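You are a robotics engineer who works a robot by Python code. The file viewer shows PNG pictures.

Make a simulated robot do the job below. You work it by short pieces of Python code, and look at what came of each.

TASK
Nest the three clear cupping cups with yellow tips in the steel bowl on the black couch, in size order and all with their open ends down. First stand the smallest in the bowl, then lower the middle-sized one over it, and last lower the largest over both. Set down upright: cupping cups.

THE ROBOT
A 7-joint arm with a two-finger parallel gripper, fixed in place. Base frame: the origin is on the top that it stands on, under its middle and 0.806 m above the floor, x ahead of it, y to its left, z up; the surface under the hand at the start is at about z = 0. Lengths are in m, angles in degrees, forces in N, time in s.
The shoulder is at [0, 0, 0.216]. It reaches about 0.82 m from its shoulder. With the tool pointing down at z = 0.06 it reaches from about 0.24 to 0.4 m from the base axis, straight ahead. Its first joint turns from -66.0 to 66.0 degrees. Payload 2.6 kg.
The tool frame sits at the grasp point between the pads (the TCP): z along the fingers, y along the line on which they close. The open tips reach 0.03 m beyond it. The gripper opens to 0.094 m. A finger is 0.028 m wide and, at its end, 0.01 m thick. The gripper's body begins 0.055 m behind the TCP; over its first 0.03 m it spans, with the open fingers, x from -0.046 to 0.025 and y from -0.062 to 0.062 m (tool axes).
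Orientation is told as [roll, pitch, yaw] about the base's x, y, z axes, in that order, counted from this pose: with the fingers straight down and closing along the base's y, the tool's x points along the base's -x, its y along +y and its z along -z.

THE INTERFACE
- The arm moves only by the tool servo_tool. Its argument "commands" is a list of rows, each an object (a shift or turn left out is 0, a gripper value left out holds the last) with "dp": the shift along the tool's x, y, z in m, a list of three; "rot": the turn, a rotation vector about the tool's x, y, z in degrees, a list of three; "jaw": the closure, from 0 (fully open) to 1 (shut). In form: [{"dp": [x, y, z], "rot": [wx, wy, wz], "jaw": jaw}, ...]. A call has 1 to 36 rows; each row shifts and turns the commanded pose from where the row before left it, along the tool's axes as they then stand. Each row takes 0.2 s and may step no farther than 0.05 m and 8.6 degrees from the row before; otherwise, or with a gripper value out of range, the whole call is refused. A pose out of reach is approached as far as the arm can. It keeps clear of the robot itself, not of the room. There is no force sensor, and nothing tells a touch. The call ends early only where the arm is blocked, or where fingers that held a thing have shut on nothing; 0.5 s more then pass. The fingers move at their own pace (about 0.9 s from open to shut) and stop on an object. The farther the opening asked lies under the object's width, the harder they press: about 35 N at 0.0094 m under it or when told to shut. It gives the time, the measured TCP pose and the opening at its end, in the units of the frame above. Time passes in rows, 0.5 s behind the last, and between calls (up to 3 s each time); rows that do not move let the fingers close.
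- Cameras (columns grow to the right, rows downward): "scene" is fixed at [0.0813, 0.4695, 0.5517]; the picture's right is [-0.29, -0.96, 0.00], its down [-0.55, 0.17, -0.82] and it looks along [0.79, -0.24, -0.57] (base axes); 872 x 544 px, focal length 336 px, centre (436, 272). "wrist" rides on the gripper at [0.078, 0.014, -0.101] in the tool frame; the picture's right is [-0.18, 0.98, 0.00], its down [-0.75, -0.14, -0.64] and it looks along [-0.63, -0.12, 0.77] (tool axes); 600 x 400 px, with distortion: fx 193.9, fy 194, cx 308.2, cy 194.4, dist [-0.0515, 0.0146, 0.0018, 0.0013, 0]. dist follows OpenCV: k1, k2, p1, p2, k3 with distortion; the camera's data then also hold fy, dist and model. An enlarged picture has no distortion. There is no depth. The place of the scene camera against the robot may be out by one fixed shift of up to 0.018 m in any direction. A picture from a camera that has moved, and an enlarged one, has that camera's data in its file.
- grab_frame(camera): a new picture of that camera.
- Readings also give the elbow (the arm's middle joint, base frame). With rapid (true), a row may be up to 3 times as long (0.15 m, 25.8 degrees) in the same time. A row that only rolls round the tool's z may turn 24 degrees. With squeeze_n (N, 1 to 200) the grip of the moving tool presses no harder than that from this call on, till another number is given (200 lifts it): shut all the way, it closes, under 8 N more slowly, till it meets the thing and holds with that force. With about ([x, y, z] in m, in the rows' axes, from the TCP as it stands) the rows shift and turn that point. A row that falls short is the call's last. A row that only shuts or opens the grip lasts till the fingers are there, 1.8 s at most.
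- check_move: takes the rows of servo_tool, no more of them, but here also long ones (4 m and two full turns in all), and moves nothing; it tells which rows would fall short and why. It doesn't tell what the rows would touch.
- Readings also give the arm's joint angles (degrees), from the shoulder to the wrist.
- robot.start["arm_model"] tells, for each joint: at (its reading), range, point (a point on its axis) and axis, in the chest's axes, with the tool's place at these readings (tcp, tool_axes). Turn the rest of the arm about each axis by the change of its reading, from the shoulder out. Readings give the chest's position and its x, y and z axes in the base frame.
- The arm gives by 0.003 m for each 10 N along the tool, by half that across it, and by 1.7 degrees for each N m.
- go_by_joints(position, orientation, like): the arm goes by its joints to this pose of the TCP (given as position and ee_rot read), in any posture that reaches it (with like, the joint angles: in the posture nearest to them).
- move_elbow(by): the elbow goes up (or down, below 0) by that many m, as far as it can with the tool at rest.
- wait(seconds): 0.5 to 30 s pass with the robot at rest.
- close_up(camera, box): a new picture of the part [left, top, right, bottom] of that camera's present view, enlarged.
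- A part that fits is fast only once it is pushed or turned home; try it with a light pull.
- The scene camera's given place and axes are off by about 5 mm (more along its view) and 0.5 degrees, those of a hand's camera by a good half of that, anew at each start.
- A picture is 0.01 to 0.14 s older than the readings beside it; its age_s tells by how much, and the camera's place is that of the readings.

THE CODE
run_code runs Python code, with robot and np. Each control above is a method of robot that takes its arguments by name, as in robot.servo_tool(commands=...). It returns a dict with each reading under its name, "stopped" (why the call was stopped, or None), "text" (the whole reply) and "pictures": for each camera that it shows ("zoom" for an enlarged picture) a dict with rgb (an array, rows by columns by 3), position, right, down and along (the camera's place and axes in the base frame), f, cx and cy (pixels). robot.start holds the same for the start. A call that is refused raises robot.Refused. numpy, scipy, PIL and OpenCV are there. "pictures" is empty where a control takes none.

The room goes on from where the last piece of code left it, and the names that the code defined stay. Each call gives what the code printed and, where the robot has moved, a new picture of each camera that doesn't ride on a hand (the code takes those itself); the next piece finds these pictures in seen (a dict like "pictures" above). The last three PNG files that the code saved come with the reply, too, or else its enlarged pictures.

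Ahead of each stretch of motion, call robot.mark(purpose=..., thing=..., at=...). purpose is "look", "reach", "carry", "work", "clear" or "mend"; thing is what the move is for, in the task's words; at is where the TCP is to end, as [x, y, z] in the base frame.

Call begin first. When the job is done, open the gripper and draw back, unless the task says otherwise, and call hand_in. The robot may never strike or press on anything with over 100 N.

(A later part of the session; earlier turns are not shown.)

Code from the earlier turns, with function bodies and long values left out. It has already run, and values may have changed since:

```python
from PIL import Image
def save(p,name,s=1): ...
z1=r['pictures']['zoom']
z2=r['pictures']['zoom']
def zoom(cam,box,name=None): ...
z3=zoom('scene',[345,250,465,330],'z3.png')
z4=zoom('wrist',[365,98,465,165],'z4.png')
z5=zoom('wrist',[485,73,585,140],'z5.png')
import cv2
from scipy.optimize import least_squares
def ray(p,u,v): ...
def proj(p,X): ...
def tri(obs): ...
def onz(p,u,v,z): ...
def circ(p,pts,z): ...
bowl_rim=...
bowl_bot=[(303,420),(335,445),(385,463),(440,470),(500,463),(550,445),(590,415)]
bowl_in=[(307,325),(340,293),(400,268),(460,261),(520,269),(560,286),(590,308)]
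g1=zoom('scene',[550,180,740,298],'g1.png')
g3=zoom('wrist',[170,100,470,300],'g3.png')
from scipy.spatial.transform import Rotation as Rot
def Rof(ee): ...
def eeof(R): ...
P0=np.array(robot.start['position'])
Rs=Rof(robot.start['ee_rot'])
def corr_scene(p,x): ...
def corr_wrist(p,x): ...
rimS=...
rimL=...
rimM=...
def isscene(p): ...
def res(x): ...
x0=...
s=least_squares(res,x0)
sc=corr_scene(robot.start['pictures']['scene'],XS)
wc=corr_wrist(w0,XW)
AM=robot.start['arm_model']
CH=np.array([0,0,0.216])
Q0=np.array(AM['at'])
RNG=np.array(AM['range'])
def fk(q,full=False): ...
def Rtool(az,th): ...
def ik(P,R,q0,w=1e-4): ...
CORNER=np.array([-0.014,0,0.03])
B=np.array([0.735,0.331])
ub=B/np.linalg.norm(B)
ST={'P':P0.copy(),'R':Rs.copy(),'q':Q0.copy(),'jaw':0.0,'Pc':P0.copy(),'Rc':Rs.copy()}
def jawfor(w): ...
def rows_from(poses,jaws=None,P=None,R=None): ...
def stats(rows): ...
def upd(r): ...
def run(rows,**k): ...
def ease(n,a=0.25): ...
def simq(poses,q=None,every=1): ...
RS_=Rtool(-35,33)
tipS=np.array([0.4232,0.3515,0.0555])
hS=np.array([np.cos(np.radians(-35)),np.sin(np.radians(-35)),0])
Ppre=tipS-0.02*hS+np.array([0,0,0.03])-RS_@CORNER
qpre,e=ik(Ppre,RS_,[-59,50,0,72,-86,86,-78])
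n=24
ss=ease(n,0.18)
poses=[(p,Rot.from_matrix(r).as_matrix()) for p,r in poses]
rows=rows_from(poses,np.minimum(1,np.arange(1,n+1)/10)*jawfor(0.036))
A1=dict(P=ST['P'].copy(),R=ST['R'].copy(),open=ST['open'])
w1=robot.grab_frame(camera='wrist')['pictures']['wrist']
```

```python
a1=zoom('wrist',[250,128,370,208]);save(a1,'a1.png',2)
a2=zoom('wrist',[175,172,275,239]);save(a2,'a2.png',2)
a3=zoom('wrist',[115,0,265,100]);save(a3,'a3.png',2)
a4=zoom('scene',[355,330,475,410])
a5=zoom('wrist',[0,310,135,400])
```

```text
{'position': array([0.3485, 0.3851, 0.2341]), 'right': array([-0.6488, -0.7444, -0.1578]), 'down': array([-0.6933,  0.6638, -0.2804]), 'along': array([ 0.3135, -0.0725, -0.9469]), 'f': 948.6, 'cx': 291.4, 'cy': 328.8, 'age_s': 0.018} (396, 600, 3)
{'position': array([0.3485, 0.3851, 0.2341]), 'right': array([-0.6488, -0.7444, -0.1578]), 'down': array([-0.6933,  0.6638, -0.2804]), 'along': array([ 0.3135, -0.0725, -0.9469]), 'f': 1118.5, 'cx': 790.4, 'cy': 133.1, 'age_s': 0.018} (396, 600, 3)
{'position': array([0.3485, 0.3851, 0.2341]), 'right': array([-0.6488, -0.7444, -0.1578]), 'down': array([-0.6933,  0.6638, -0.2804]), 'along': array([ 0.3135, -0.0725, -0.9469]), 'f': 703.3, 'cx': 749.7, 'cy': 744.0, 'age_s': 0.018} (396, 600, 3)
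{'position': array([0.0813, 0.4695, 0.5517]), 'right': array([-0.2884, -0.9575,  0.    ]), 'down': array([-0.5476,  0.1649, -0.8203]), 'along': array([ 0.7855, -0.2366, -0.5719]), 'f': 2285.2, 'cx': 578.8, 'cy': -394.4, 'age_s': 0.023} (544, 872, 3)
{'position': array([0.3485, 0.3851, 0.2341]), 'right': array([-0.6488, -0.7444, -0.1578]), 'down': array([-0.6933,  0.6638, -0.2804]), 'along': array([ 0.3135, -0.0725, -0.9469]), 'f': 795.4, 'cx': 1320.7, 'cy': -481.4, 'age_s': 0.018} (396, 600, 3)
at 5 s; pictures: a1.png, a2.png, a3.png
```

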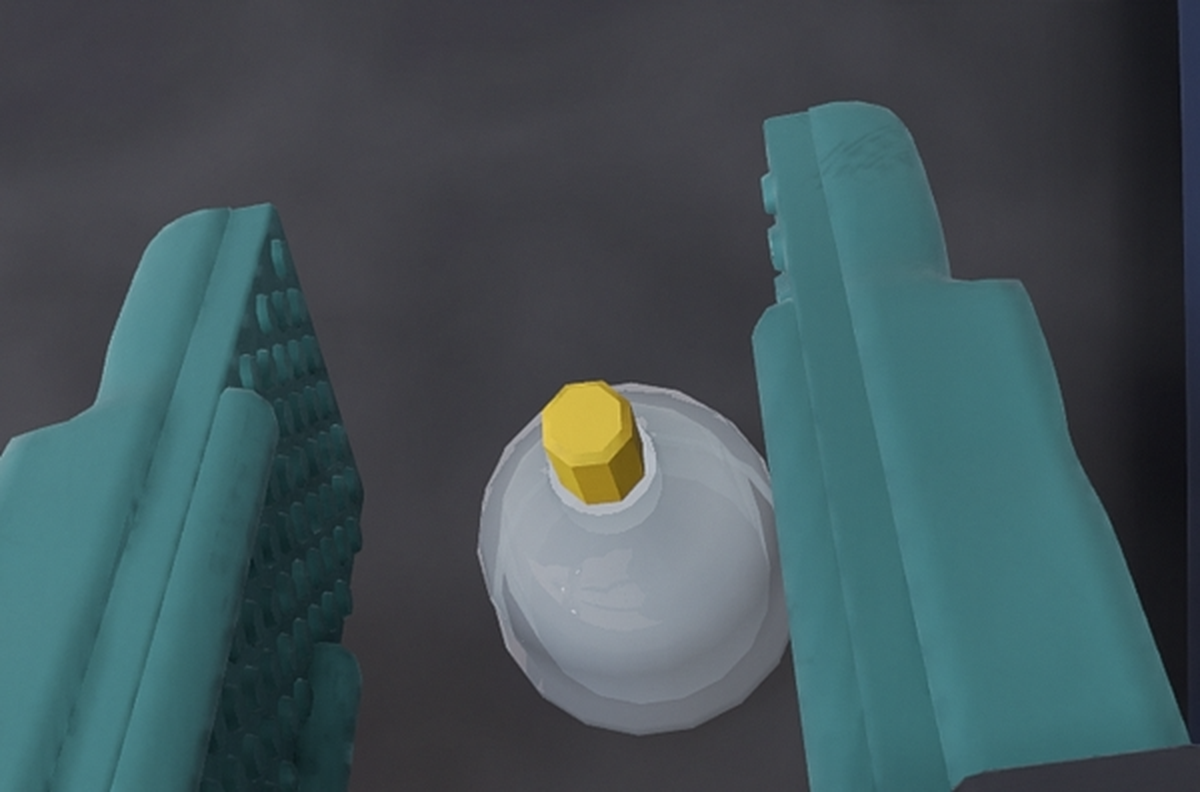

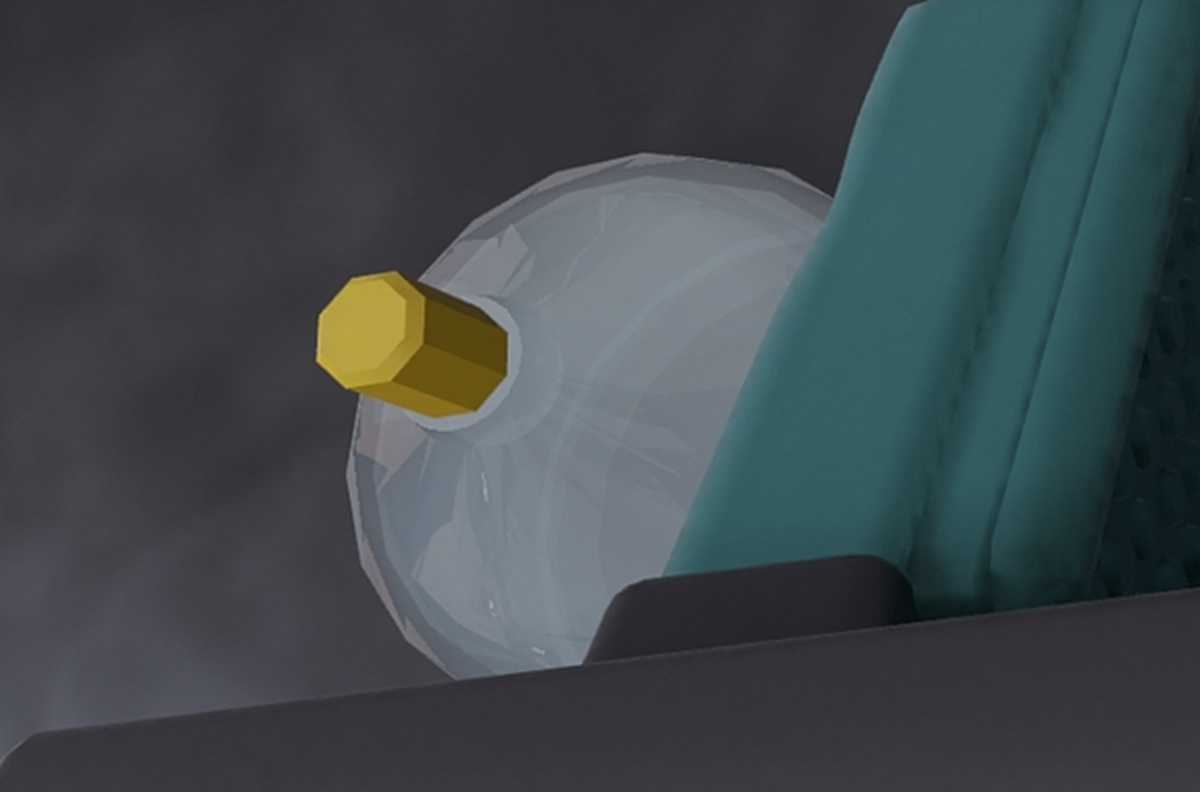

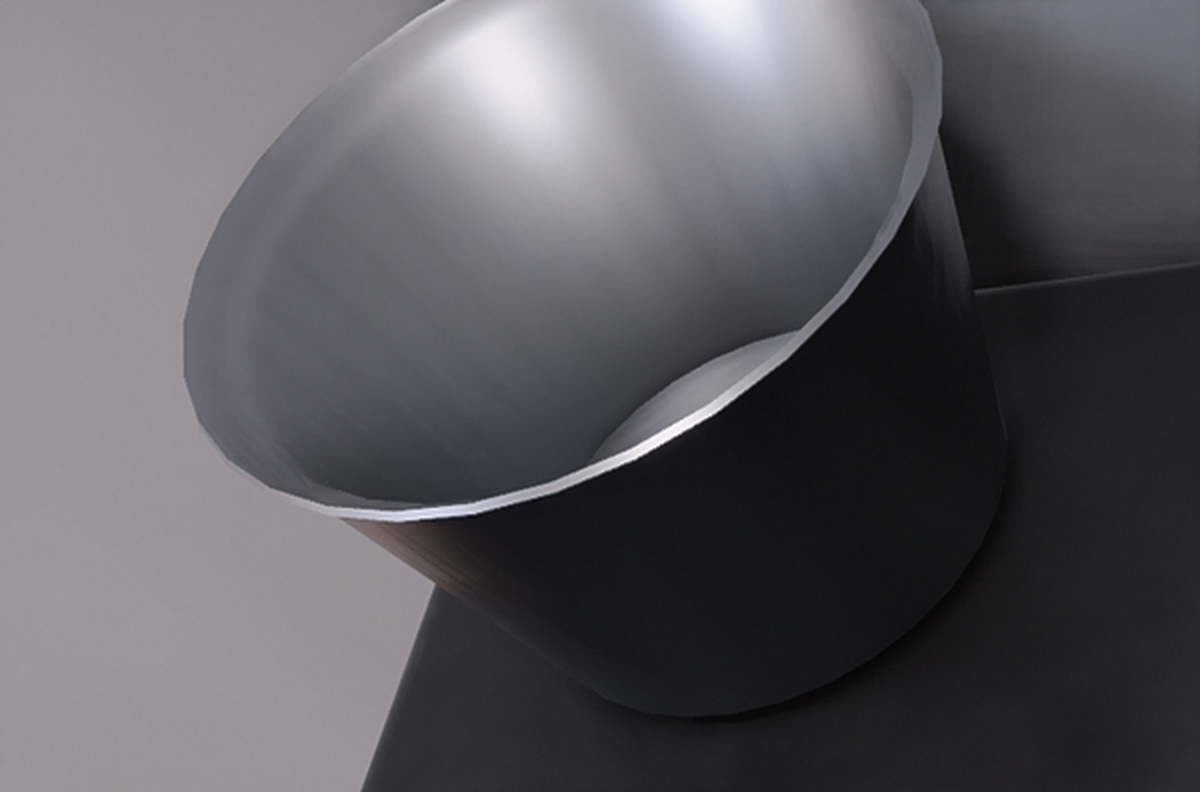

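```python
save(a4,'a4.png');save(a5,'a5.png',2)
a6=zoom('scene',[500,140,630,222],'a6.png')
```

```text
{'position': array([0.0813, 0.4695, 0.5517]), 'right': array([-0.2884, -0.9575,  0.    ]), 'down': array([-0.5476,  0.1649, -0.8203]), 'along': array([ 0.7855, -0.2366, -0.5719]), 'f': 2229.4, 'cx': -419.8, 'cy': 875.7, 'age_s': 0.023} (544, 872, 3)
at 5 s; pictures: a4.png, a5.png, a6.png
```

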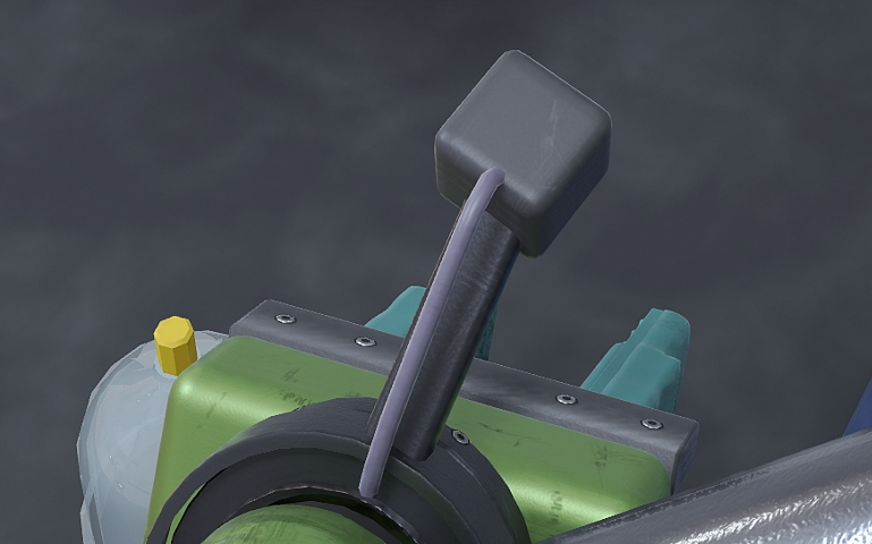

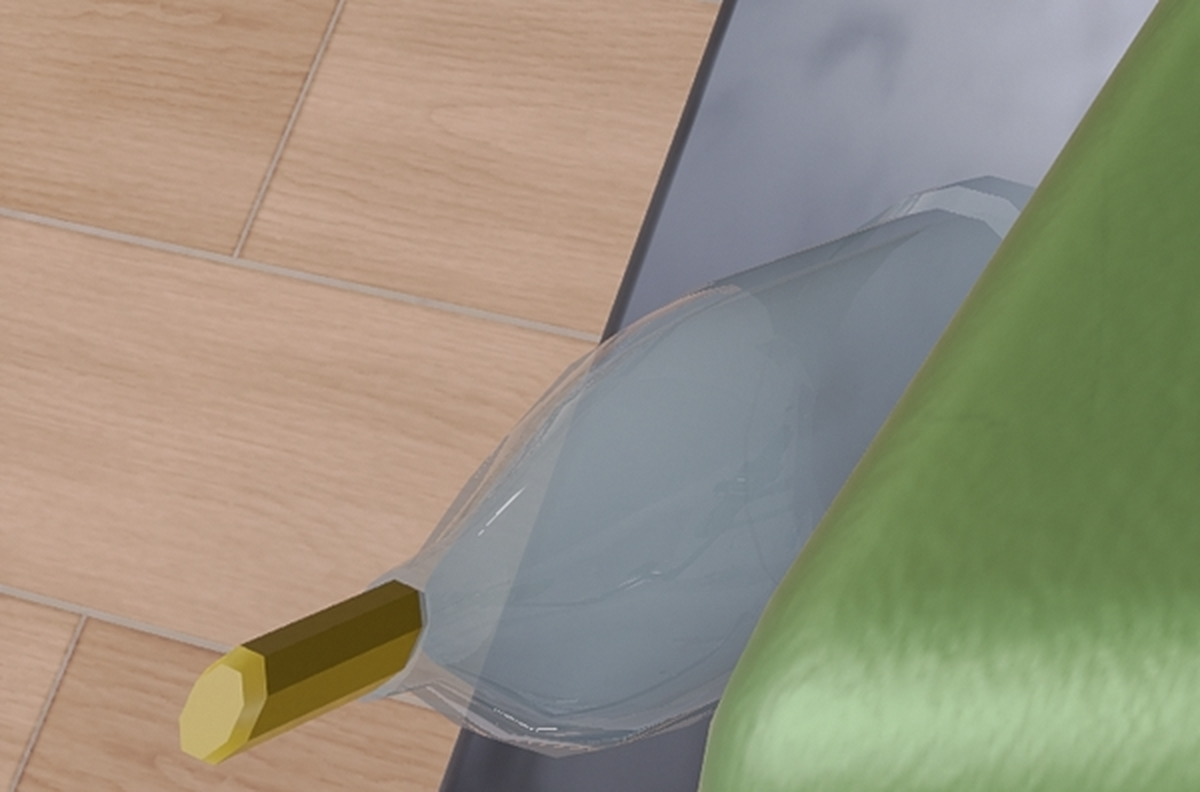

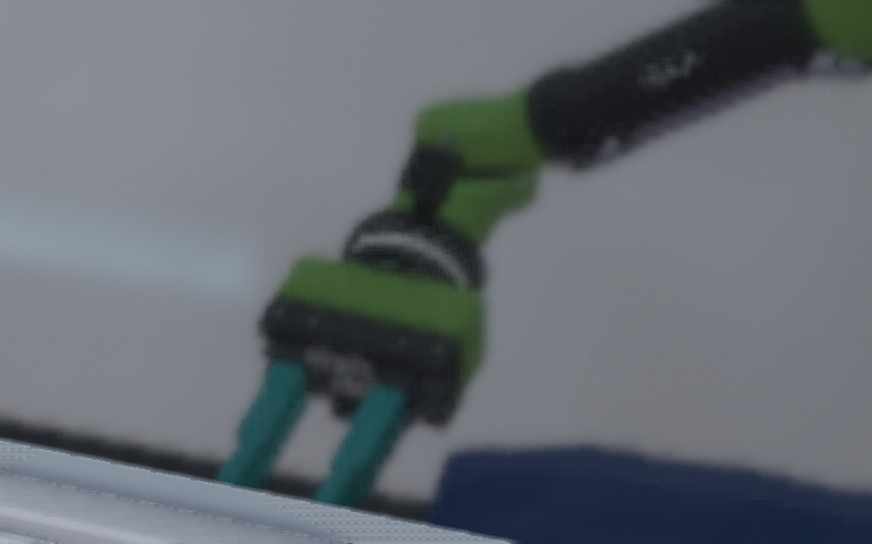

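```python
A0=dict(P=P0,R=Rs,open=0.0941)
POSES=[A0,A1]
def h2(pts): return [((u+.5)/2-.5,(v+.5)/2-.5) for u,v in pts]
# observation lists: (picture, pose index)
FING=[(g1,0,(-1,-1),(465,368),3),(g1,0,(1,-1),(555,427),3),(g1,0,(1,1),(218,496),3),(g3,0,(-1,-1),(170,165),1.5),(g3,0,(1,-1),(147,112),1.5),(g3,0,(1,1),(391,69),1.5),(g3,0,(-1,1),(390,133),2),
      (a1,1,(1,-1),(135.5,101.5),1),(a1,1,(1,1),(382,60),1),(a1,1,(-1,-1),(181.5,246),2),(a4,1,(1,1),(653,308),3)]
SCR=[(g1,0,3,(433,117)),(g1,0,2,(510,104)),(g1,0,1,(686,80)),(g1,0,0,(755,70)),(g3,0,3,(473,247)),(g3,0,2,(361,260)),(g3,0,1,(118,287)),(g3,0,0,(29,296)),
     (a4,1,0,(285,318)),(a4,1,1,(365,342)),(a4,1,2,(566,399)),(a4,1,3,(652,423))]
TIP=[(z1,0,0,(638.5,247)),(z4,0,0,(183,189)),(z2,0,1,(329,153)),(z5,0,1,(408,238)),(z1,0,2,(242,161)),(z4,0,2,(440,261)),
     (a1,1,0,(292.5,209.5)),(a2,1,2,(181,163)),(a5,1,1,(105.5,356)),(a4,1,2,(174,330))]
RIM=[(p,0,i,pts) for i,rm in enumerate((rimS,rimM,rimL)) for p,pts in rm]+[(a1,1,0,h2([(509,649),(541,695),(587,725),(640,735),(694,728),(744,701),(780,660)]))]
BR=[(z3,0,bowl_rim),(a3,1,h2([(184,330),(200,262),(258,162),(345,68),(440,3),(186,385),(228,461),(330,513),(400,520),(550,494),(710,414),(845,300),(922,185),(942,80)]))]
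BB=[(z3,0,bowl_bot),(a3,1,h2([(615,702),(700,718),(790,705),(880,660),(950,595),(995,515)]))]
BI=[(z3,0,bowl_in),(a3,1,h2([(592,460),(640,408),(700,367),(750,343),(798,330)]))]
def unpack(x):
    return dict(xs=x[:6],xw=x[6:12],zc=x[12],cups=x[13:25].reshape(3,4),g=x[25:32],bowl=x[32:39],pe=x[39:].reshape(-1,6))
def camfix(p,k,U):
    if isscene(p): return corr_scene(p,U['xs'])
    q=corr_wrist(p,U['xw']);e=U['pe'][k];Q=Rot.from_rotvec(e[3:]).as_matrix();Pk=POSES[k]['P']
    q['position']=Pk+e[:3]+Q@(q['position']-Pk)
    for a in('right','down','along'): q[a]=Q@q[a]
    return q
def toolpt(k,v,U):
    e=U['pe'][k];return POSES[k]['P']+e[:3]+Rot.from_rotvec(e[3:]).as_matrix()@POSES[k]['R']@np.array(v)
def res2(x):
    U=unpack(x);xs,xw,zc,cups=U['xs'],U['xw'],U['zc'],U['cups'];sx,sz,s1,s2,fw,fz,fy=U['g'];bx,by,bh,br,bb,bi,bz=U['bowl']
    r=[*(xs[:3]/0.012),*(xs[3:]/np.radians(0.5)),*(xw[:3]/0.003),*(xw[3:]/np.radians(0.3)),(fw-0.0135)/0.001,(fz-0.03)/0.0005,(fy-0.0005)/0.0007,(bz-0.002)/0.002,zc/0.005]
    for e in U['pe']: r+=[*(e[:3]/0.0005),*(e[3:]/np.radians(0.12))]
    def pt(p,k,X,uv,s): r.extend((proj(camfix(p,k,U),X)[0]-uv)/s)
    for p,k,(a,b),uv,s in FING: pt(p,k,toolpt(k,(a*fw,b*(POSES[k]['open']/2+fy),fz),U),uv,s)
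    for p,k,i,uv in SCR: pt(p,k,toolpt(k,(sx,(-s2,-s1,s1,s2)[i],sz),U),uv,1.2)
    for p,k,i,uv in TIP: pt(p,k,[cups[i,0],cups[i,1],zc+cups[i,2]],uv,1)
    def cr(p,k,pts,c,z,rad,s):
        q=camfix(p,k,U)
        for u,v in pts: r.append((np.linalg.norm(onz(q,u,v,z)[:2]-c)-rad)/s)
    for p,k,i,pts in RIM: cr(p,k,pts,cups[i,:2],zc,cups[i,3],0.0005)
    for p,k,pts in BR: cr(p,k,pts,[bx,by],zc+bh,br,0.001)
    for p,k,pts in BB: cr(p,k,pts,[bx,by],zc,bb,0.001)
    for p,k,pts in BI: cr(p,k,pts,[bx,by],zc+bz,bi,0.0007)
    return np.array(r)
def solve(x0):
    global XB,U
    x0=np.r_[x0,np.zeros(39+6*len(POSES)-len(x0))]
    s=least_squares(res2,x0,x_scale=1e-3,loss='soft_l1');sd=unpack(np.sqrt(np.diag(np.linalg.inv(s.jac.T@s.jac))));XB=s.x;U=unpack(XB)
    print('cost',2*s.cost,len(s.fun),'max',np.abs(s.fun).max(),np.abs(s.fun).argmax())
    for k in U: print(k,U[k],'+-',sd[k] if k!='pe' else '')
solve(np.r_[s.x if hasattr(s,'x') else x0,0.735,0.331,0.066,0.083,0.0625,0.059,0.002])
for i in range(3): print('tip top z',U['zc']+U['cups'][i,2])
# yellow length from the corner edges
def height_on(p,k,uv_top,uv_bot,ztop):
    q=camfix(p,k,U);X=onz(q,*uv_top,ztop);o,d=ray(q,*uv_bot);t=(X[:2]-o[:2])@d[:2]/(d[:2]@d[:2]);return ztop-(o[2]+t*d[2])
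print('yellow L',height_on(a2,1,*h2([(424,345),(507,376)]),U['zc']+U['cups'][2,2]-0.001),'M',height_on(a5,1,*h2([(267,697),(421,626)]),U['zc']+U['cups'][1,2]-0.001),'S',height_on(a1,1,*h2([(609,464),(621,501)]),U['zc']+U['cups'][0,2]-0.001))
q=camfix(a1,1,U);zt=U['zc']+U['cups'][0,2]-0.001;print('dia',np.linalg.norm(onz(q,271,212,zt)-onz(q,316,210,zt)))
```

```text
cost 84.47325317142227 198 max 5.290015004413817 45
xs [-0.0066 -0.0108  0.0031 -0.0053 -0.0069 -0.0025] +- [0.0014 0.0014 0.0015 0.0015 0.0018 0.0022]
xw [ 0.0031  0.0032  0.0001  0.003  -0.001  -0.0045] +- [0.0003 0.0005 0.0009 0.0022 0.0018 0.0018]
zc 0.0019268983879776407 +- 0.0012587900920733655
cups [[0.4226 0.3535 0.0529 0.02  ]
 [0.4382 0.675  0.0647 0.0258]
 [0.4599 0.4468 0.0756 0.0315]] +- [[0.0007 0.001  0.0007 0.0002]
 [0.001  0.0017 0.0005 0.0003]
 [0.0008 0.0011 0.0006 0.0003]]
g [ 0.0245 -0.0633  0.0216  0.0394  0.0135  0.03    0.0008] +- [0.0004 0.0008 0.0001 0.0002 0.0002 0.0005 0.0003]
bowl [0.7322 0.3344 0.0683 0.0829 0.0607 0.0591 0.0028] +- [0.0019 0.0013 0.0008 0.0004 0.001  0.0008 0.001 ]
pe [[ 0.0001  0.0008  0.0003  0.0021  0.002   0.0007]
 [-0.0001 -0.0007 -0.0004  0.0001  0.0016 -0.0004]] +- 
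tip top z 0.05479489719154915
tip top z 0.06663904548333346
tip top z 0.0775716928418186
yellow L 0.010746073406631487 M 0.010830193081273615 S 0.010284795339500746
dia 0.009405675130044321
at 5 s; pictures: none, as the robot has not moved
```

```python
def hdir(az): return np.array([np.cos(np.radians(az)),np.sin(np.radians(az)),0])
def bez(pts,s):
    pts=[np.array(p,float) for p in pts]
    while len(pts)>1: pts=[a+(b-a)*s for a,b in zip(pts[:-1],pts[1:])]
    return pts[0]
def slerp(Ra,Rb,s): return Rot.from_rotvec(Rot.from_matrix(Rb@Ra.T).as_rotvec()*s).as_matrix()@Ra
def corner(): return ST['P']+ST['R']@CORNER
def cpath(ctrl,Rb,n,a=0.3):
    Ra=ST['R'];c0=corner();out=[]
    for s_ in ease(n,a):
        R=slerp(Ra,Rb,s_);out.append((bez([c0]+list(ctrl),s_)-R@CORNER,R))
    return out
G=np.r_[U['cups'][0,:2],U['zc']+U['cups'][0,2]-0.0097]-U['pe'][1][:3]+0.001*hdir(-35)
robot.mark(purpose='reach',thing='smallest cupping cup',at=(G-RS_@CORNER).tolist())
poses=cpath([G+[0,0,0.015]],RS_,5)
rows=rows_from(poses);print(stats(rows),G)
r=run(rows)
A2=dict(P=ST['P'].copy(),R=ST['R'].copy(),open=ST['open'])
def zoom(cam,box,name=None,s=1):
    z=robot.close_up(camera=cam,box=box)['pictures']['zoom']
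    if name: save(z,name,s)
    return z
b1=zoom('wrist',[250,138,370,218],'b1.png',2)
b2=zoom('wrist',[130,182,230,249],'b2.png',2)
b3=zoom('scene',[500,140,630,222],'b3.png')
```

```text
(5, np.float64(0.0084), np.float64(0.11)) [0.4236 0.3536 0.0455]
stopped None t 6.6 P [0.4083 0.364  0.0879] corner [0.4227 0.3539 0.0599] az/th/roll [-34.86  32.9    0.16] open 0.0363 q [-52.2  56.7  12.3  71.9 -98.2  94.5 -81.2] elbow [0.1642, 0.2229, 0.3597]
at 7 s; pictures: scene, b1.png, b2.png, b3.png
```

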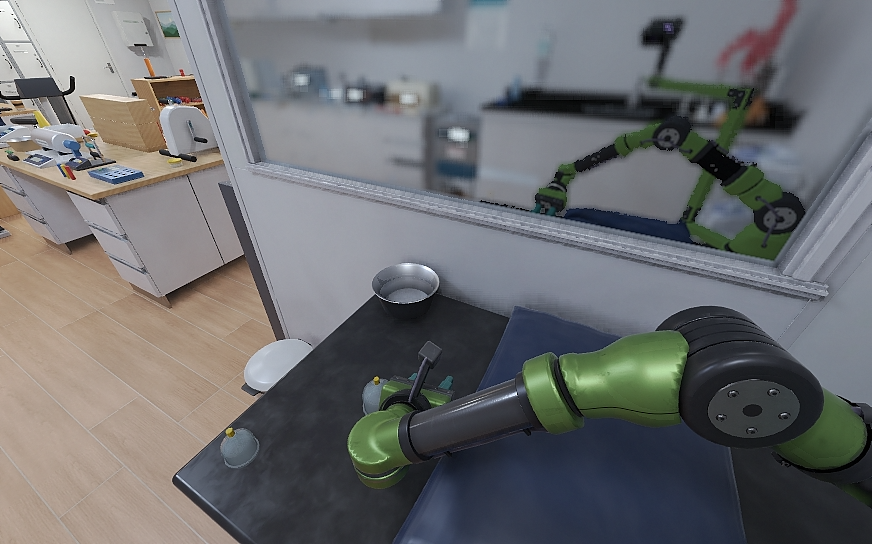

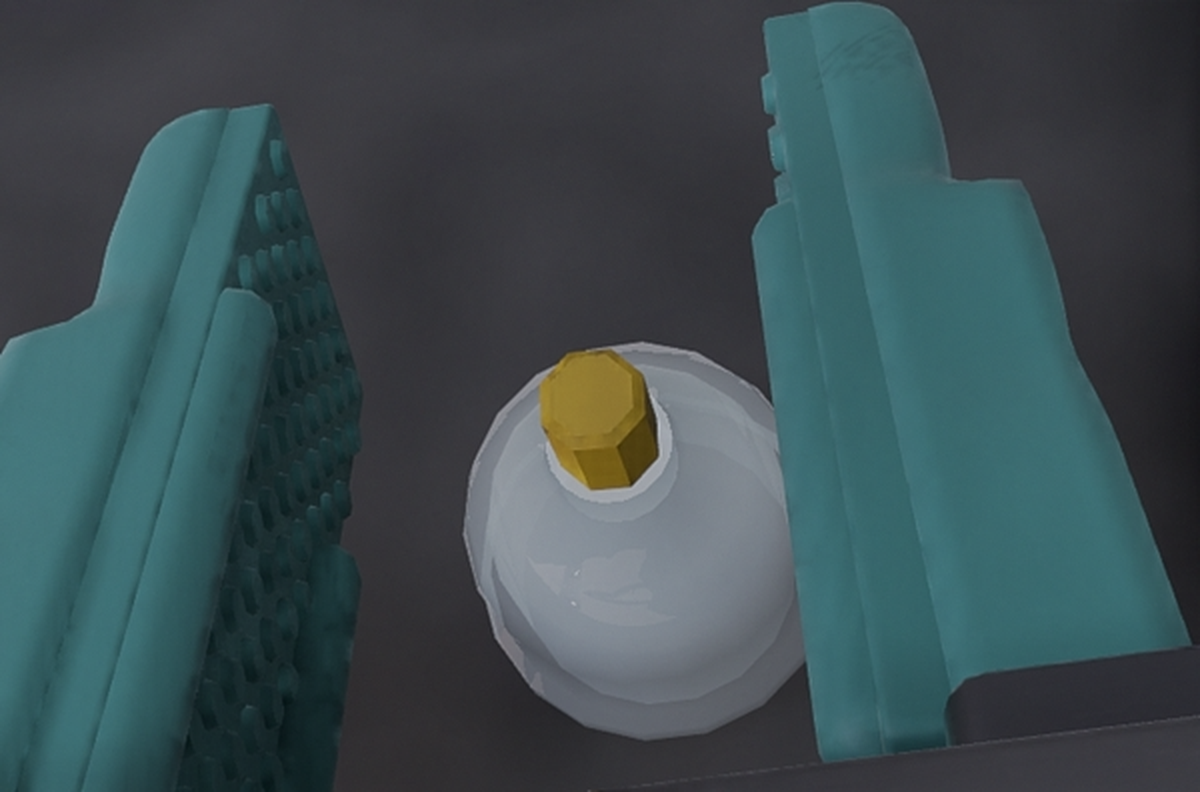

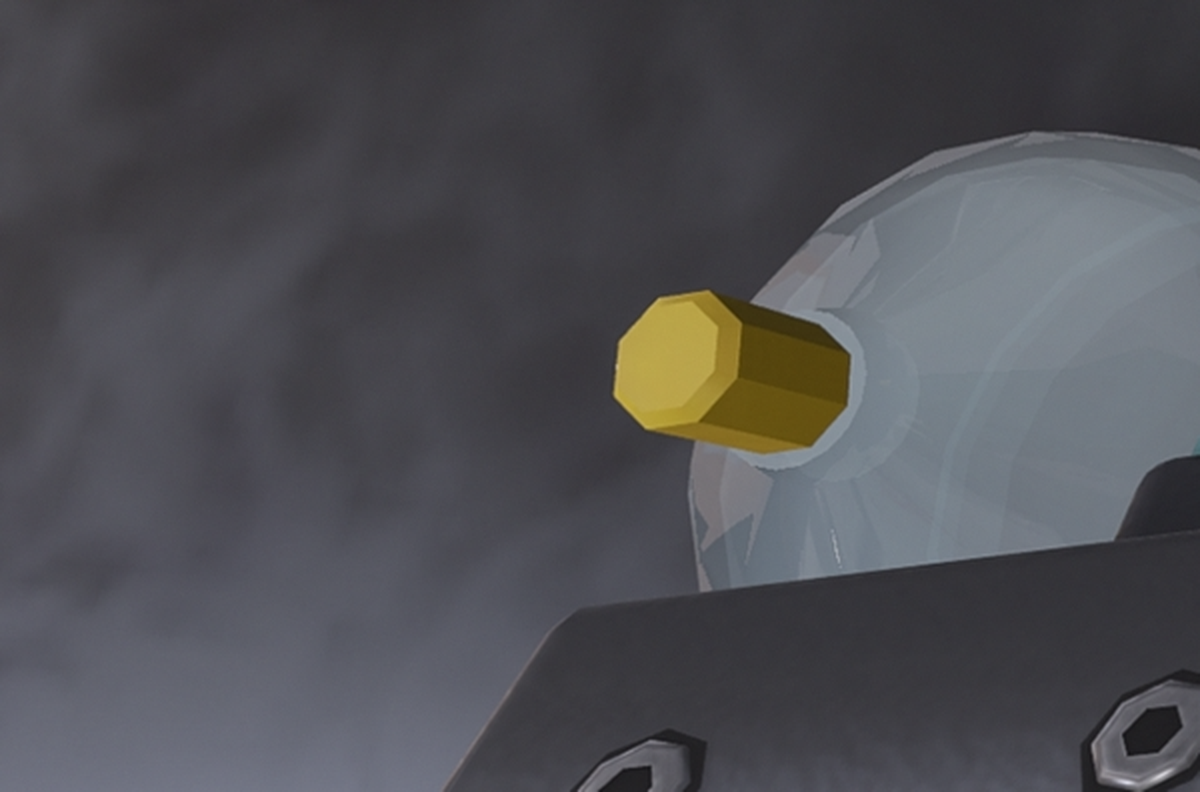

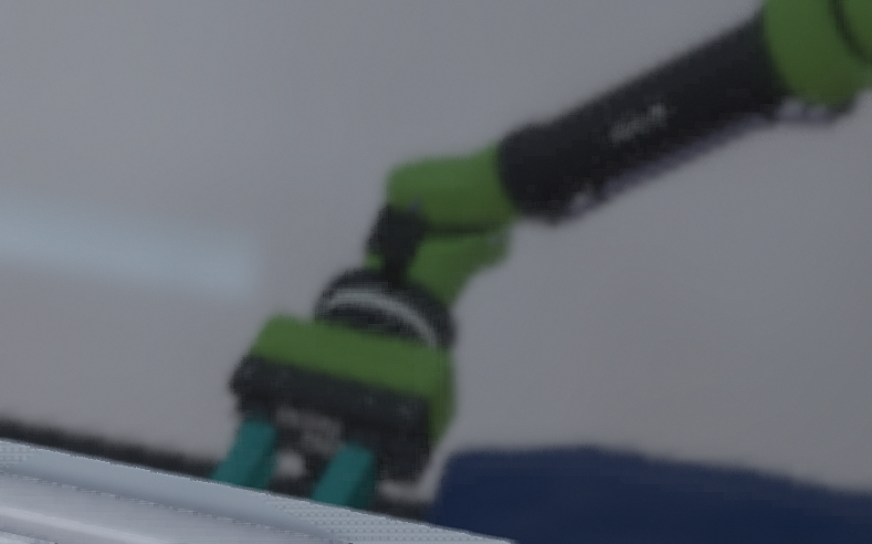

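```python
POSES.append(A2)
TIP+=[(b1,2,0,h2([(591,395)])[0]),(b2,2,2,h2([(667,356)])[0])]
RIM+=[(b1,2,0,h2([(496,640),(531,692),(584,726),(645,740),(707,731),(764,701),(804,657)]))]
solve(XB)
print('corner now',toolpt(2,CORNER,U),'tip',U['cups'][0,:2],U['zc']+U['cups'][0,2])
q=camfix(b1,2,U);X=onz(q,*h2([(591,395)])[0],U['zc']+U['cups'][0,2]);print(X, 'lateral',(X-toolpt(2,CORNER,U))@A2['R'][:,1],'fwd',(X-toolpt(2,CORNER,U))@hdir(-35))
```

```text
cost 89.6548533317774 215 max 5.367987412113337 51
xs [-0.0066 -0.0109  0.0031 -0.0052 -0.0076 -0.0025] +- [0.0012 0.0012 0.0015 0.0015 0.0016 0.0021]
xw [ 0.003   0.0032 -0.      0.0027 -0.0005 -0.0044] +- [0.0003 0.0005 0.0009 0.0019 0.0017 0.0018]
zc 0.0023618866694303034 +- 0.0009935270321397244
cups [[0.423  0.3534 0.0526 0.0201]
 [0.4385 0.6748 0.0647 0.0258]
 [0.4602 0.4467 0.0756 0.0315]] +- [[0.0007 0.0005 0.0007 0.0002]
 [0.001  0.0013 0.0005 0.0003]
 [0.0008 0.0007 0.0006 0.0003]]
g [ 0.0245 -0.0634  0.0216  0.0394  0.0135  0.03    0.0008] +- [0.0004 0.0008 0.0001 0.0002 0.0002 0.0005 0.0003]
bowl [0.7325 0.3344 0.0683 0.0829 0.0607 0.0591 0.0029] +- [0.0017 0.0009 0.0008 0.0004 0.001  0.0008 0.001 ]
pe [[ 0.0002  0.0007  0.0004  0.0018  0.0016  0.0006]
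 [ 0.0002 -0.0008 -0.0001  0.0002  0.0006 -0.0002]
 [-0.0007  0.     -0.0003 -0.0004  0.001  -0.0004]] +- 
corner now [0.422  0.3539 0.0596] tip [0.423  0.3534] 0.0549517540741385
[0.423  0.3533 0.055 ] lateral -0.00010230288297193073 fwd 0.0012346350870108978
at 7 s; pictures: none, as the robot has not moved
```

```python
def relrows(d,n,jaw=None,a=0.3):
    ss=np.diff(np.r_[0,ease(n,a)]);rows=[{'dp':(ST['R'].T@(np.array(d)*s_)).tolist()} for s_ in ss]
    if jaw is not None:
        for r_ in rows: r_['jaw']=jaw
    return rows
d=0.0022*hdir(-35)+[0,0,-0.0143]
rows=relrows(d,2,jawfor(0.024))+[{'jaw':1.0}]
r=run(rows,squeeze_n=15)
A3=dict(P=ST['P'].copy(),R=ST['R'].copy(),open=ST['open'])
c1=zoom('wrist',[250,138,370,218],'c1.png',2)
```

```text
stopped None t 8.5 P [0.4109 0.3629 0.0743] corner [0.4253 0.3528 0.0463] az/th/roll [-34.78  32.9    0.22] open 0.0087 q [-52.1  58.2  12.1  72.  -98.4  93.4 -79.4] elbow [0.1653, 0.2245, 0.3596]
at 9 s; pictures: scene, c1.png
```

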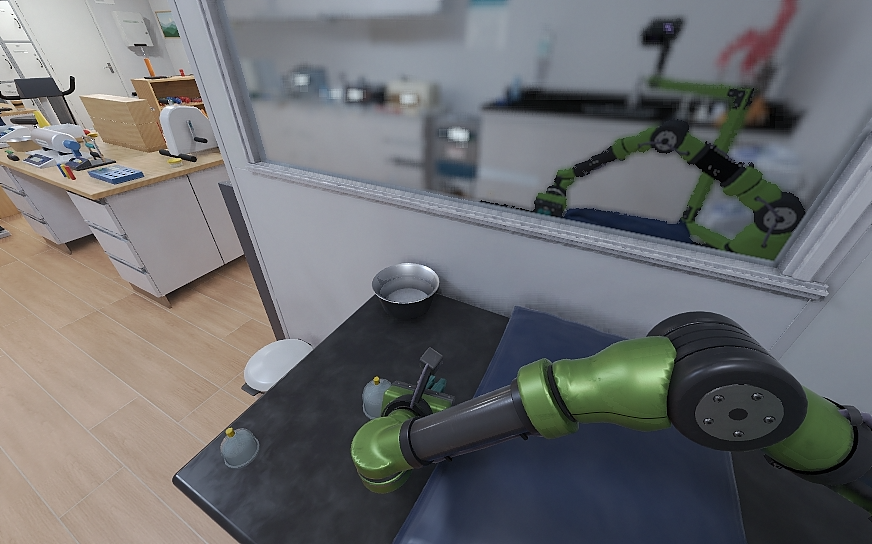

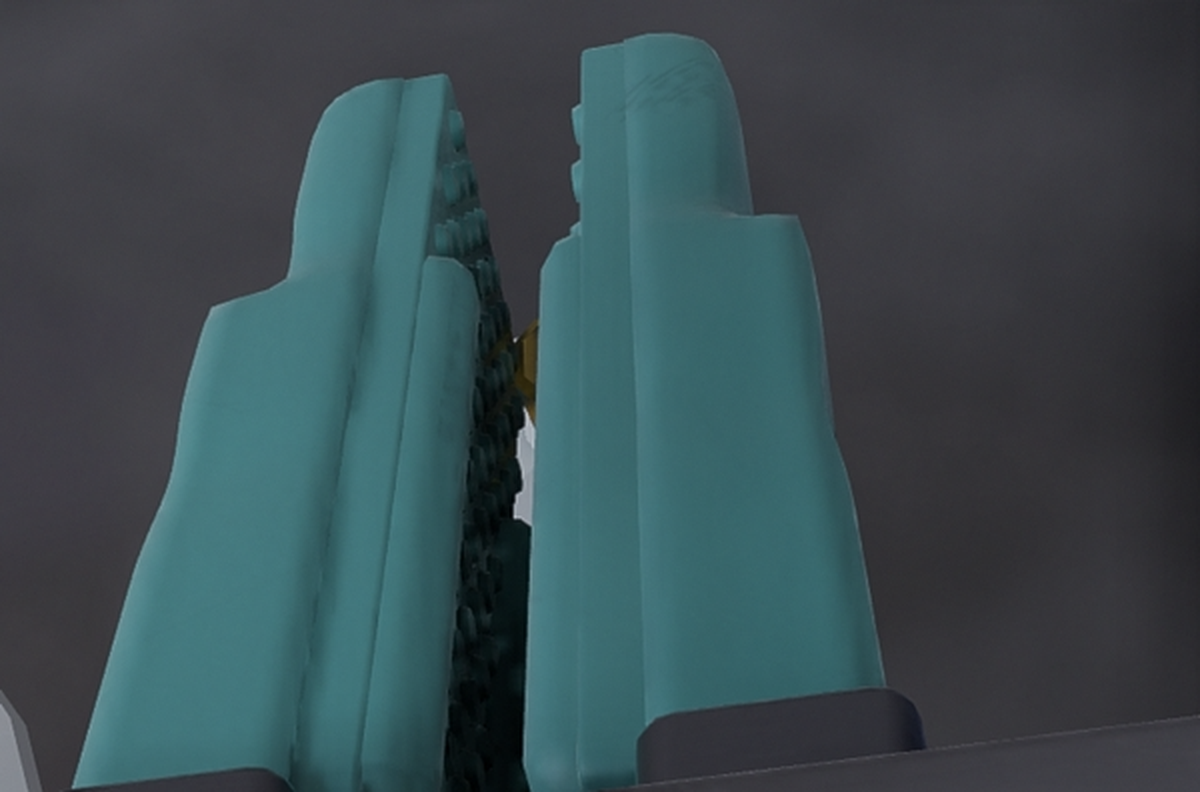

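```python
BC=U['bowl'][:2].copy();ub=BC/np.linalg.norm(BC)
SPOT=np.r_[BC-0.015*ub,0];AZB=14
RB=Rtool(AZB,32.9)
def arcpath(ctrl,n,a=0.25):
    t=np.linspace(0,1,400);pts=np.array([bez(ctrl,s_) for s_ in t]);L=np.r_[0,np.cumsum(np.linalg.norm(np.diff(pts,axis=0),axis=1))];ss=ease(n,a)
    return np.array([np.interp(ss*L[-1],L,pts[:,i]) for i in range(3)]).T,ss
def sstep(s,a,b):
    t=np.clip((s-a)/(b-a),0,1);return t*t*(3-2*t)
def Rz(a): return Rot.from_euler('z',a,degrees=True).as_matrix()
def curaz(): z=ST['R'][:,2];return np.degrees(np.arctan2(z[1],z[0]))
c0=corner();T=SPOT+0.001*hdir(AZB)
pts,ss=arcpath([c0,c0+[0,0,0.09],c0+[0,0,0.125],T+[-0.05,0,0.16],T+[0,0,0.17],T+[0,0,0.125]],17)
az0=curaz()
poses=[]
for p,s_ in zip(pts,ss):
    R=Rz((AZB-az0)*sstep(s_,0.08,0.95))@ST['R'];poses.append((p-R@CORNER,R))
rows=rows_from(poses);print(stats(rows));print(pts);simq(poses,every=2)
down=[{'dp':(poses[-1][1].T@[0,0,-0.04]).tolist()}]*2
print(robot.check_move(commands=rows+down)['text'])
```

```text
(17, np.float64(0.03), np.float64(6.56))
[[0.4253 0.3528 0.0497]
 [0.4254 0.3528 0.0602]
 [0.4263 0.3527 0.0777]
 [0.4318 0.3522 0.1015]
 [0.4493 0.3505 0.125 ]
 [0.4749 0.3481 0.1396]
 [0.5032 0.3454 0.1484]
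 [0.5323 0.3428 0.1538]
 [0.5617 0.3402 0.1571]
 [0.5913 0.3376 0.159 ]
 [0.6209 0.3352 0.1595]
 [0.6505 0.3328 0.1586]
 [0.68   0.3306 0.1556]
 [0.7035 0.3291 0.1493]
 [0.7169 0.3285 0.1385]
 [0.7197 0.3284 0.1285]
 [0.7199 0.3284 0.125 ]]
0 [0.4109 0.3629 0.0778] [-59.  57.   0.  72. -86.  86. -80.] 0.0
2 [0.4119 0.3628 0.1057] [-59.  54.  -0.  72. -86.  88. -83.] 0.0
4 [0.4343 0.3596 0.1531] [-57.  49.  -0.  72. -87.  86. -89.] 0.0
6 [0.4868 0.3518 0.1764] [-51.  46.  -0.  72. -86.  72. -93.] 0.0
8 [0.5443 0.3428 0.1852] [-44.  45.  -0.  73. -84.  53. -96.] 0.0
10 [0.6033 0.334  0.1876] [ -36.   48.   -0.   67.  -76.   34. -106.] 0.0
12 [0.6628 0.327  0.1836] [ -30.   57.    0.   52.  -51.   25. -134.] 0.0
14 [0.6998 0.3243 0.1666] [ -28.   68.   -0.   33.  -36.   29. -154.] 0.0
16 [0.7028 0.3242 0.153 ] [ -28.   70.   -0.   32.  -36.   29. -154.] 0.0
every row is in reach
at 9 s; pictures: scene
```

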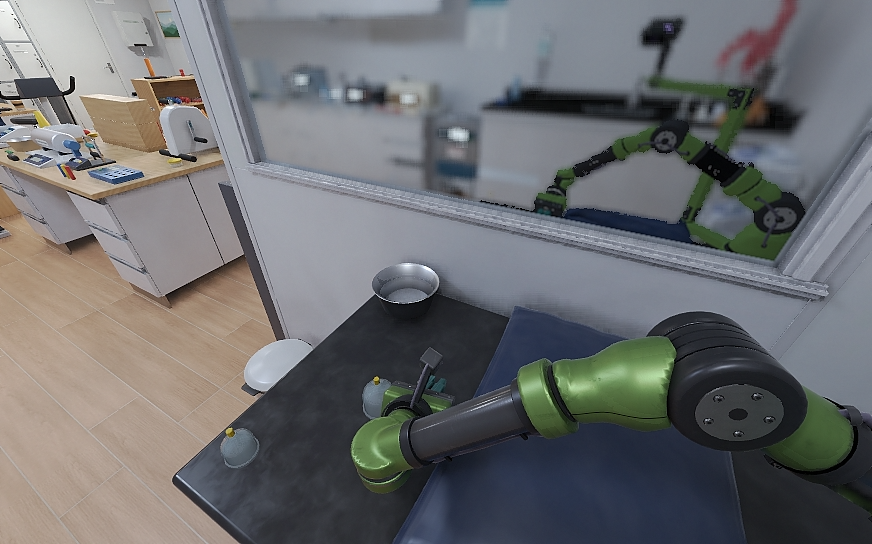

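```python
robot.mark(purpose='carry',thing='smallest cupping cup',at=(T+[0,0,0.048]-RB@CORNER).tolist())
r=run(rows)
def snap(): return dict(P=ST['P'].copy(),R=ST['R'].copy(),open=ST['open'])
A4=snap()
d1=zoom('wrist',[200,70,420,217],'d1.png',2)
d2=zoom('scene',[325,215,505,327],'d2.png')
d3=zoom('wrist',[250,138,370,218],'d3.png',2)
```

```text
stopped None t 12.3 P [0.7015 0.3236 0.1531] corner [0.7188 0.3278 0.1252] az/th/roll [13.81 32.5   0.27] open 0.0087 q [ -18.9   71.6   32.7   33.1  -79.6   35.8 -142. ] elbow [0.2823, 0.113, 0.2926]
at 12 s; pictures: scene, d1.png, d2.png, d3.png
```

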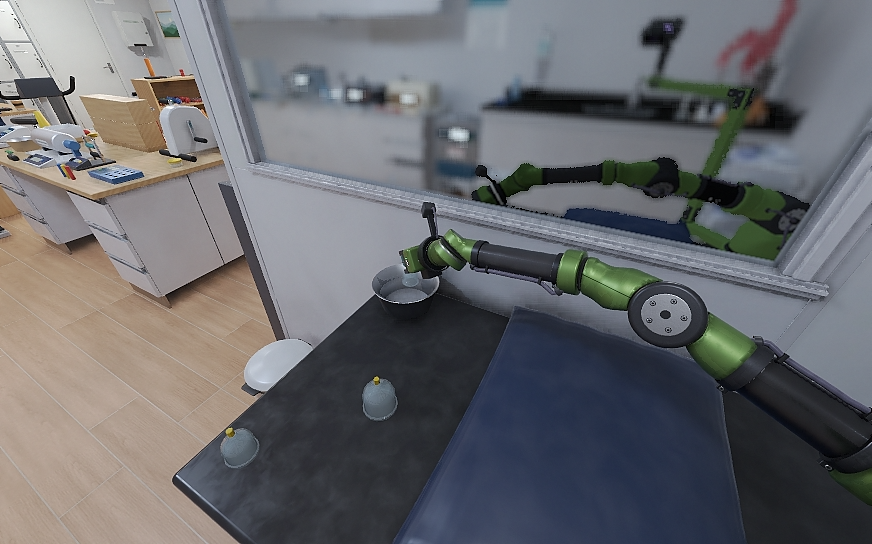

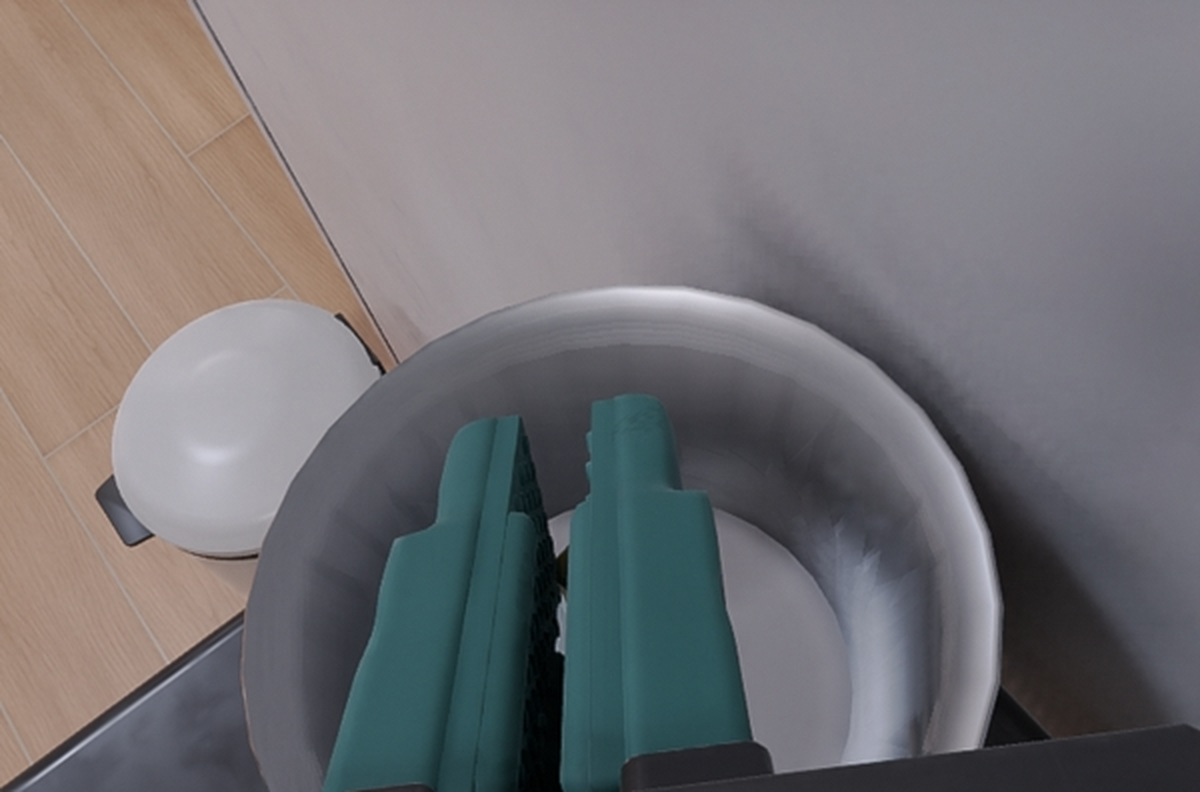

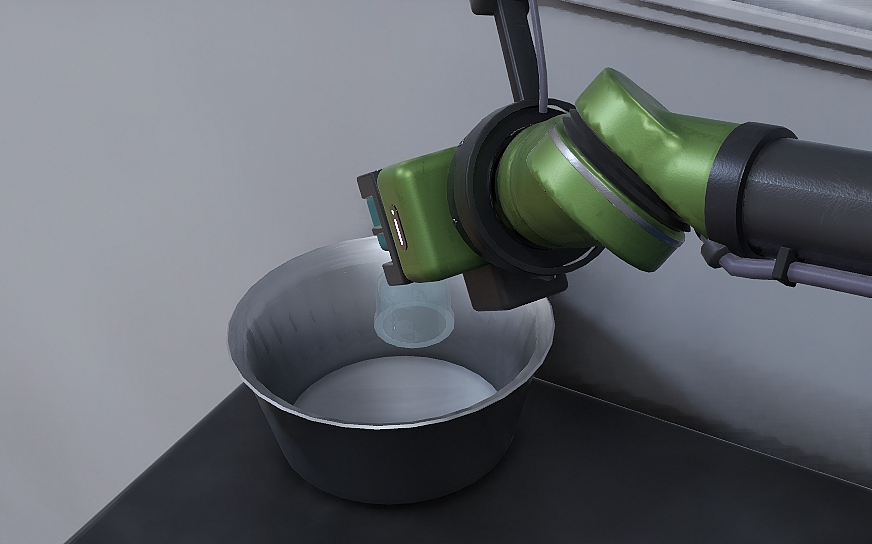

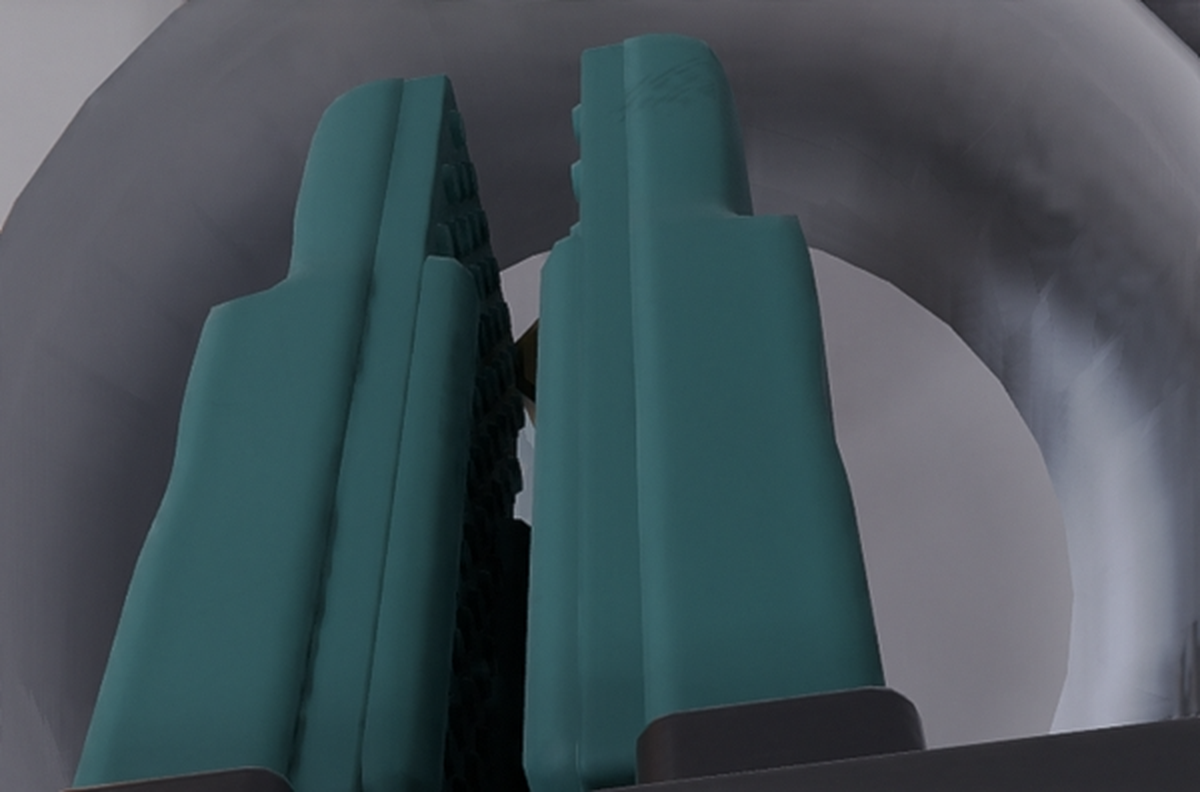

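```python
POSES.append(A4)
BR+=[(d1,3,h2([(243,660),(250,592),(291,485),(331,430),(440,340),(570,292),(636,285),(700,289),(815,326),(918,404),(965,470),(990,538),(1003,608),(1000,685)]))]
BI+=[(d3,3,h2([(502,269),(550,251),(812,246),(889,283),(950,326),(1001,383),(1040,452),(1064,527),(1072,606),(1064,685)]))]
solve(XB)
from scipy.ndimage import map_coordinates, gaussian_filter
def overlay(p,q,circles,name,s=2):
    im=cv2.resize(np.asarray(p['rgb']).astype(np.uint8),None,fx=s,fy=s,interpolation=cv2.INTER_CUBIC)
    a=np.linspace(0,2*np.pi,48,endpoint=False)
    for (c,rad,col) in circles:
        uv=proj(q,np.array(c)+rad*np.c_[np.cos(a),np.sin(a),0*a])
        for u,v in uv: cv2.circle(im,(int(round((u+.5)*s-.5)),int(round((v+.5)*s-.5))),1,col,-1)
    Image.fromarray(im).save(name)
d4=zoom('scene',[345,240,465,320])
bx,by,bh,br,bb,bi,bz=U['bowl'];zc=U['zc'];cn=toolpt(3,CORNER,U);print(cn)
overlay(d4,camfix(d4,0,U),[((bx,by,zc+bh),br,(255,0,0)),((bx,by,zc+bz),bi,(0,255,0)),((bx,by,zc),bb,(0,0,255)),(cn-0.0013*hdir(14)-[0,0,0.0433],0.02,(255,255,0))],'o.png')
```

```text
cost 95.7555298267234 245 max 4.612648837109873 57
xs [-0.0074 -0.0107  0.0042 -0.0051 -0.0071 -0.0011] +- [0.001  0.0012 0.0015 0.0015 0.0015 0.0018]
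xw [ 0.0029  0.0034 -0.0008  0.0019  0.0004 -0.0053] +- [0.0003 0.0005 0.0008 0.002  0.0016 0.0017]
zc 0.0018876029860484715 +- 0.001003382406064034
cups [[0.423  0.3538 0.0529 0.0201]
 [0.4381 0.6761 0.0649 0.0258]
 [0.4602 0.4474 0.076  0.0316]] +- [[0.0006 0.0005 0.0007 0.0002]
 [0.0008 0.0011 0.0005 0.0003]
 [0.0007 0.0006 0.0006 0.0003]]
g [ 0.0246 -0.064   0.0216  0.0395  0.0135  0.0297  0.0009] +- [0.0004 0.0007 0.0001 0.0002 0.0002 0.0005 0.0003]
bowl [0.7339 0.3352 0.068  0.083  0.0613 0.0593 0.0024] +- [0.001  0.0006 0.0007 0.0003 0.0008 0.0004 0.0008]
pe [[ 0.0003  0.0005  0.0007  0.0017  0.0026  0.0008]
 [ 0.0004 -0.0005 -0.0003  0.0001  0.0006  0.0003]
 [-0.0006  0.0002 -0.0005 -0.0005  0.0009 -0.0001]
 [-0.0002 -0.0002  0.0002 -0.0005  0.0006 -0.0001]] +- 
[0.7186 0.3276 0.1254]
at 12 s; pictures: o.png
```

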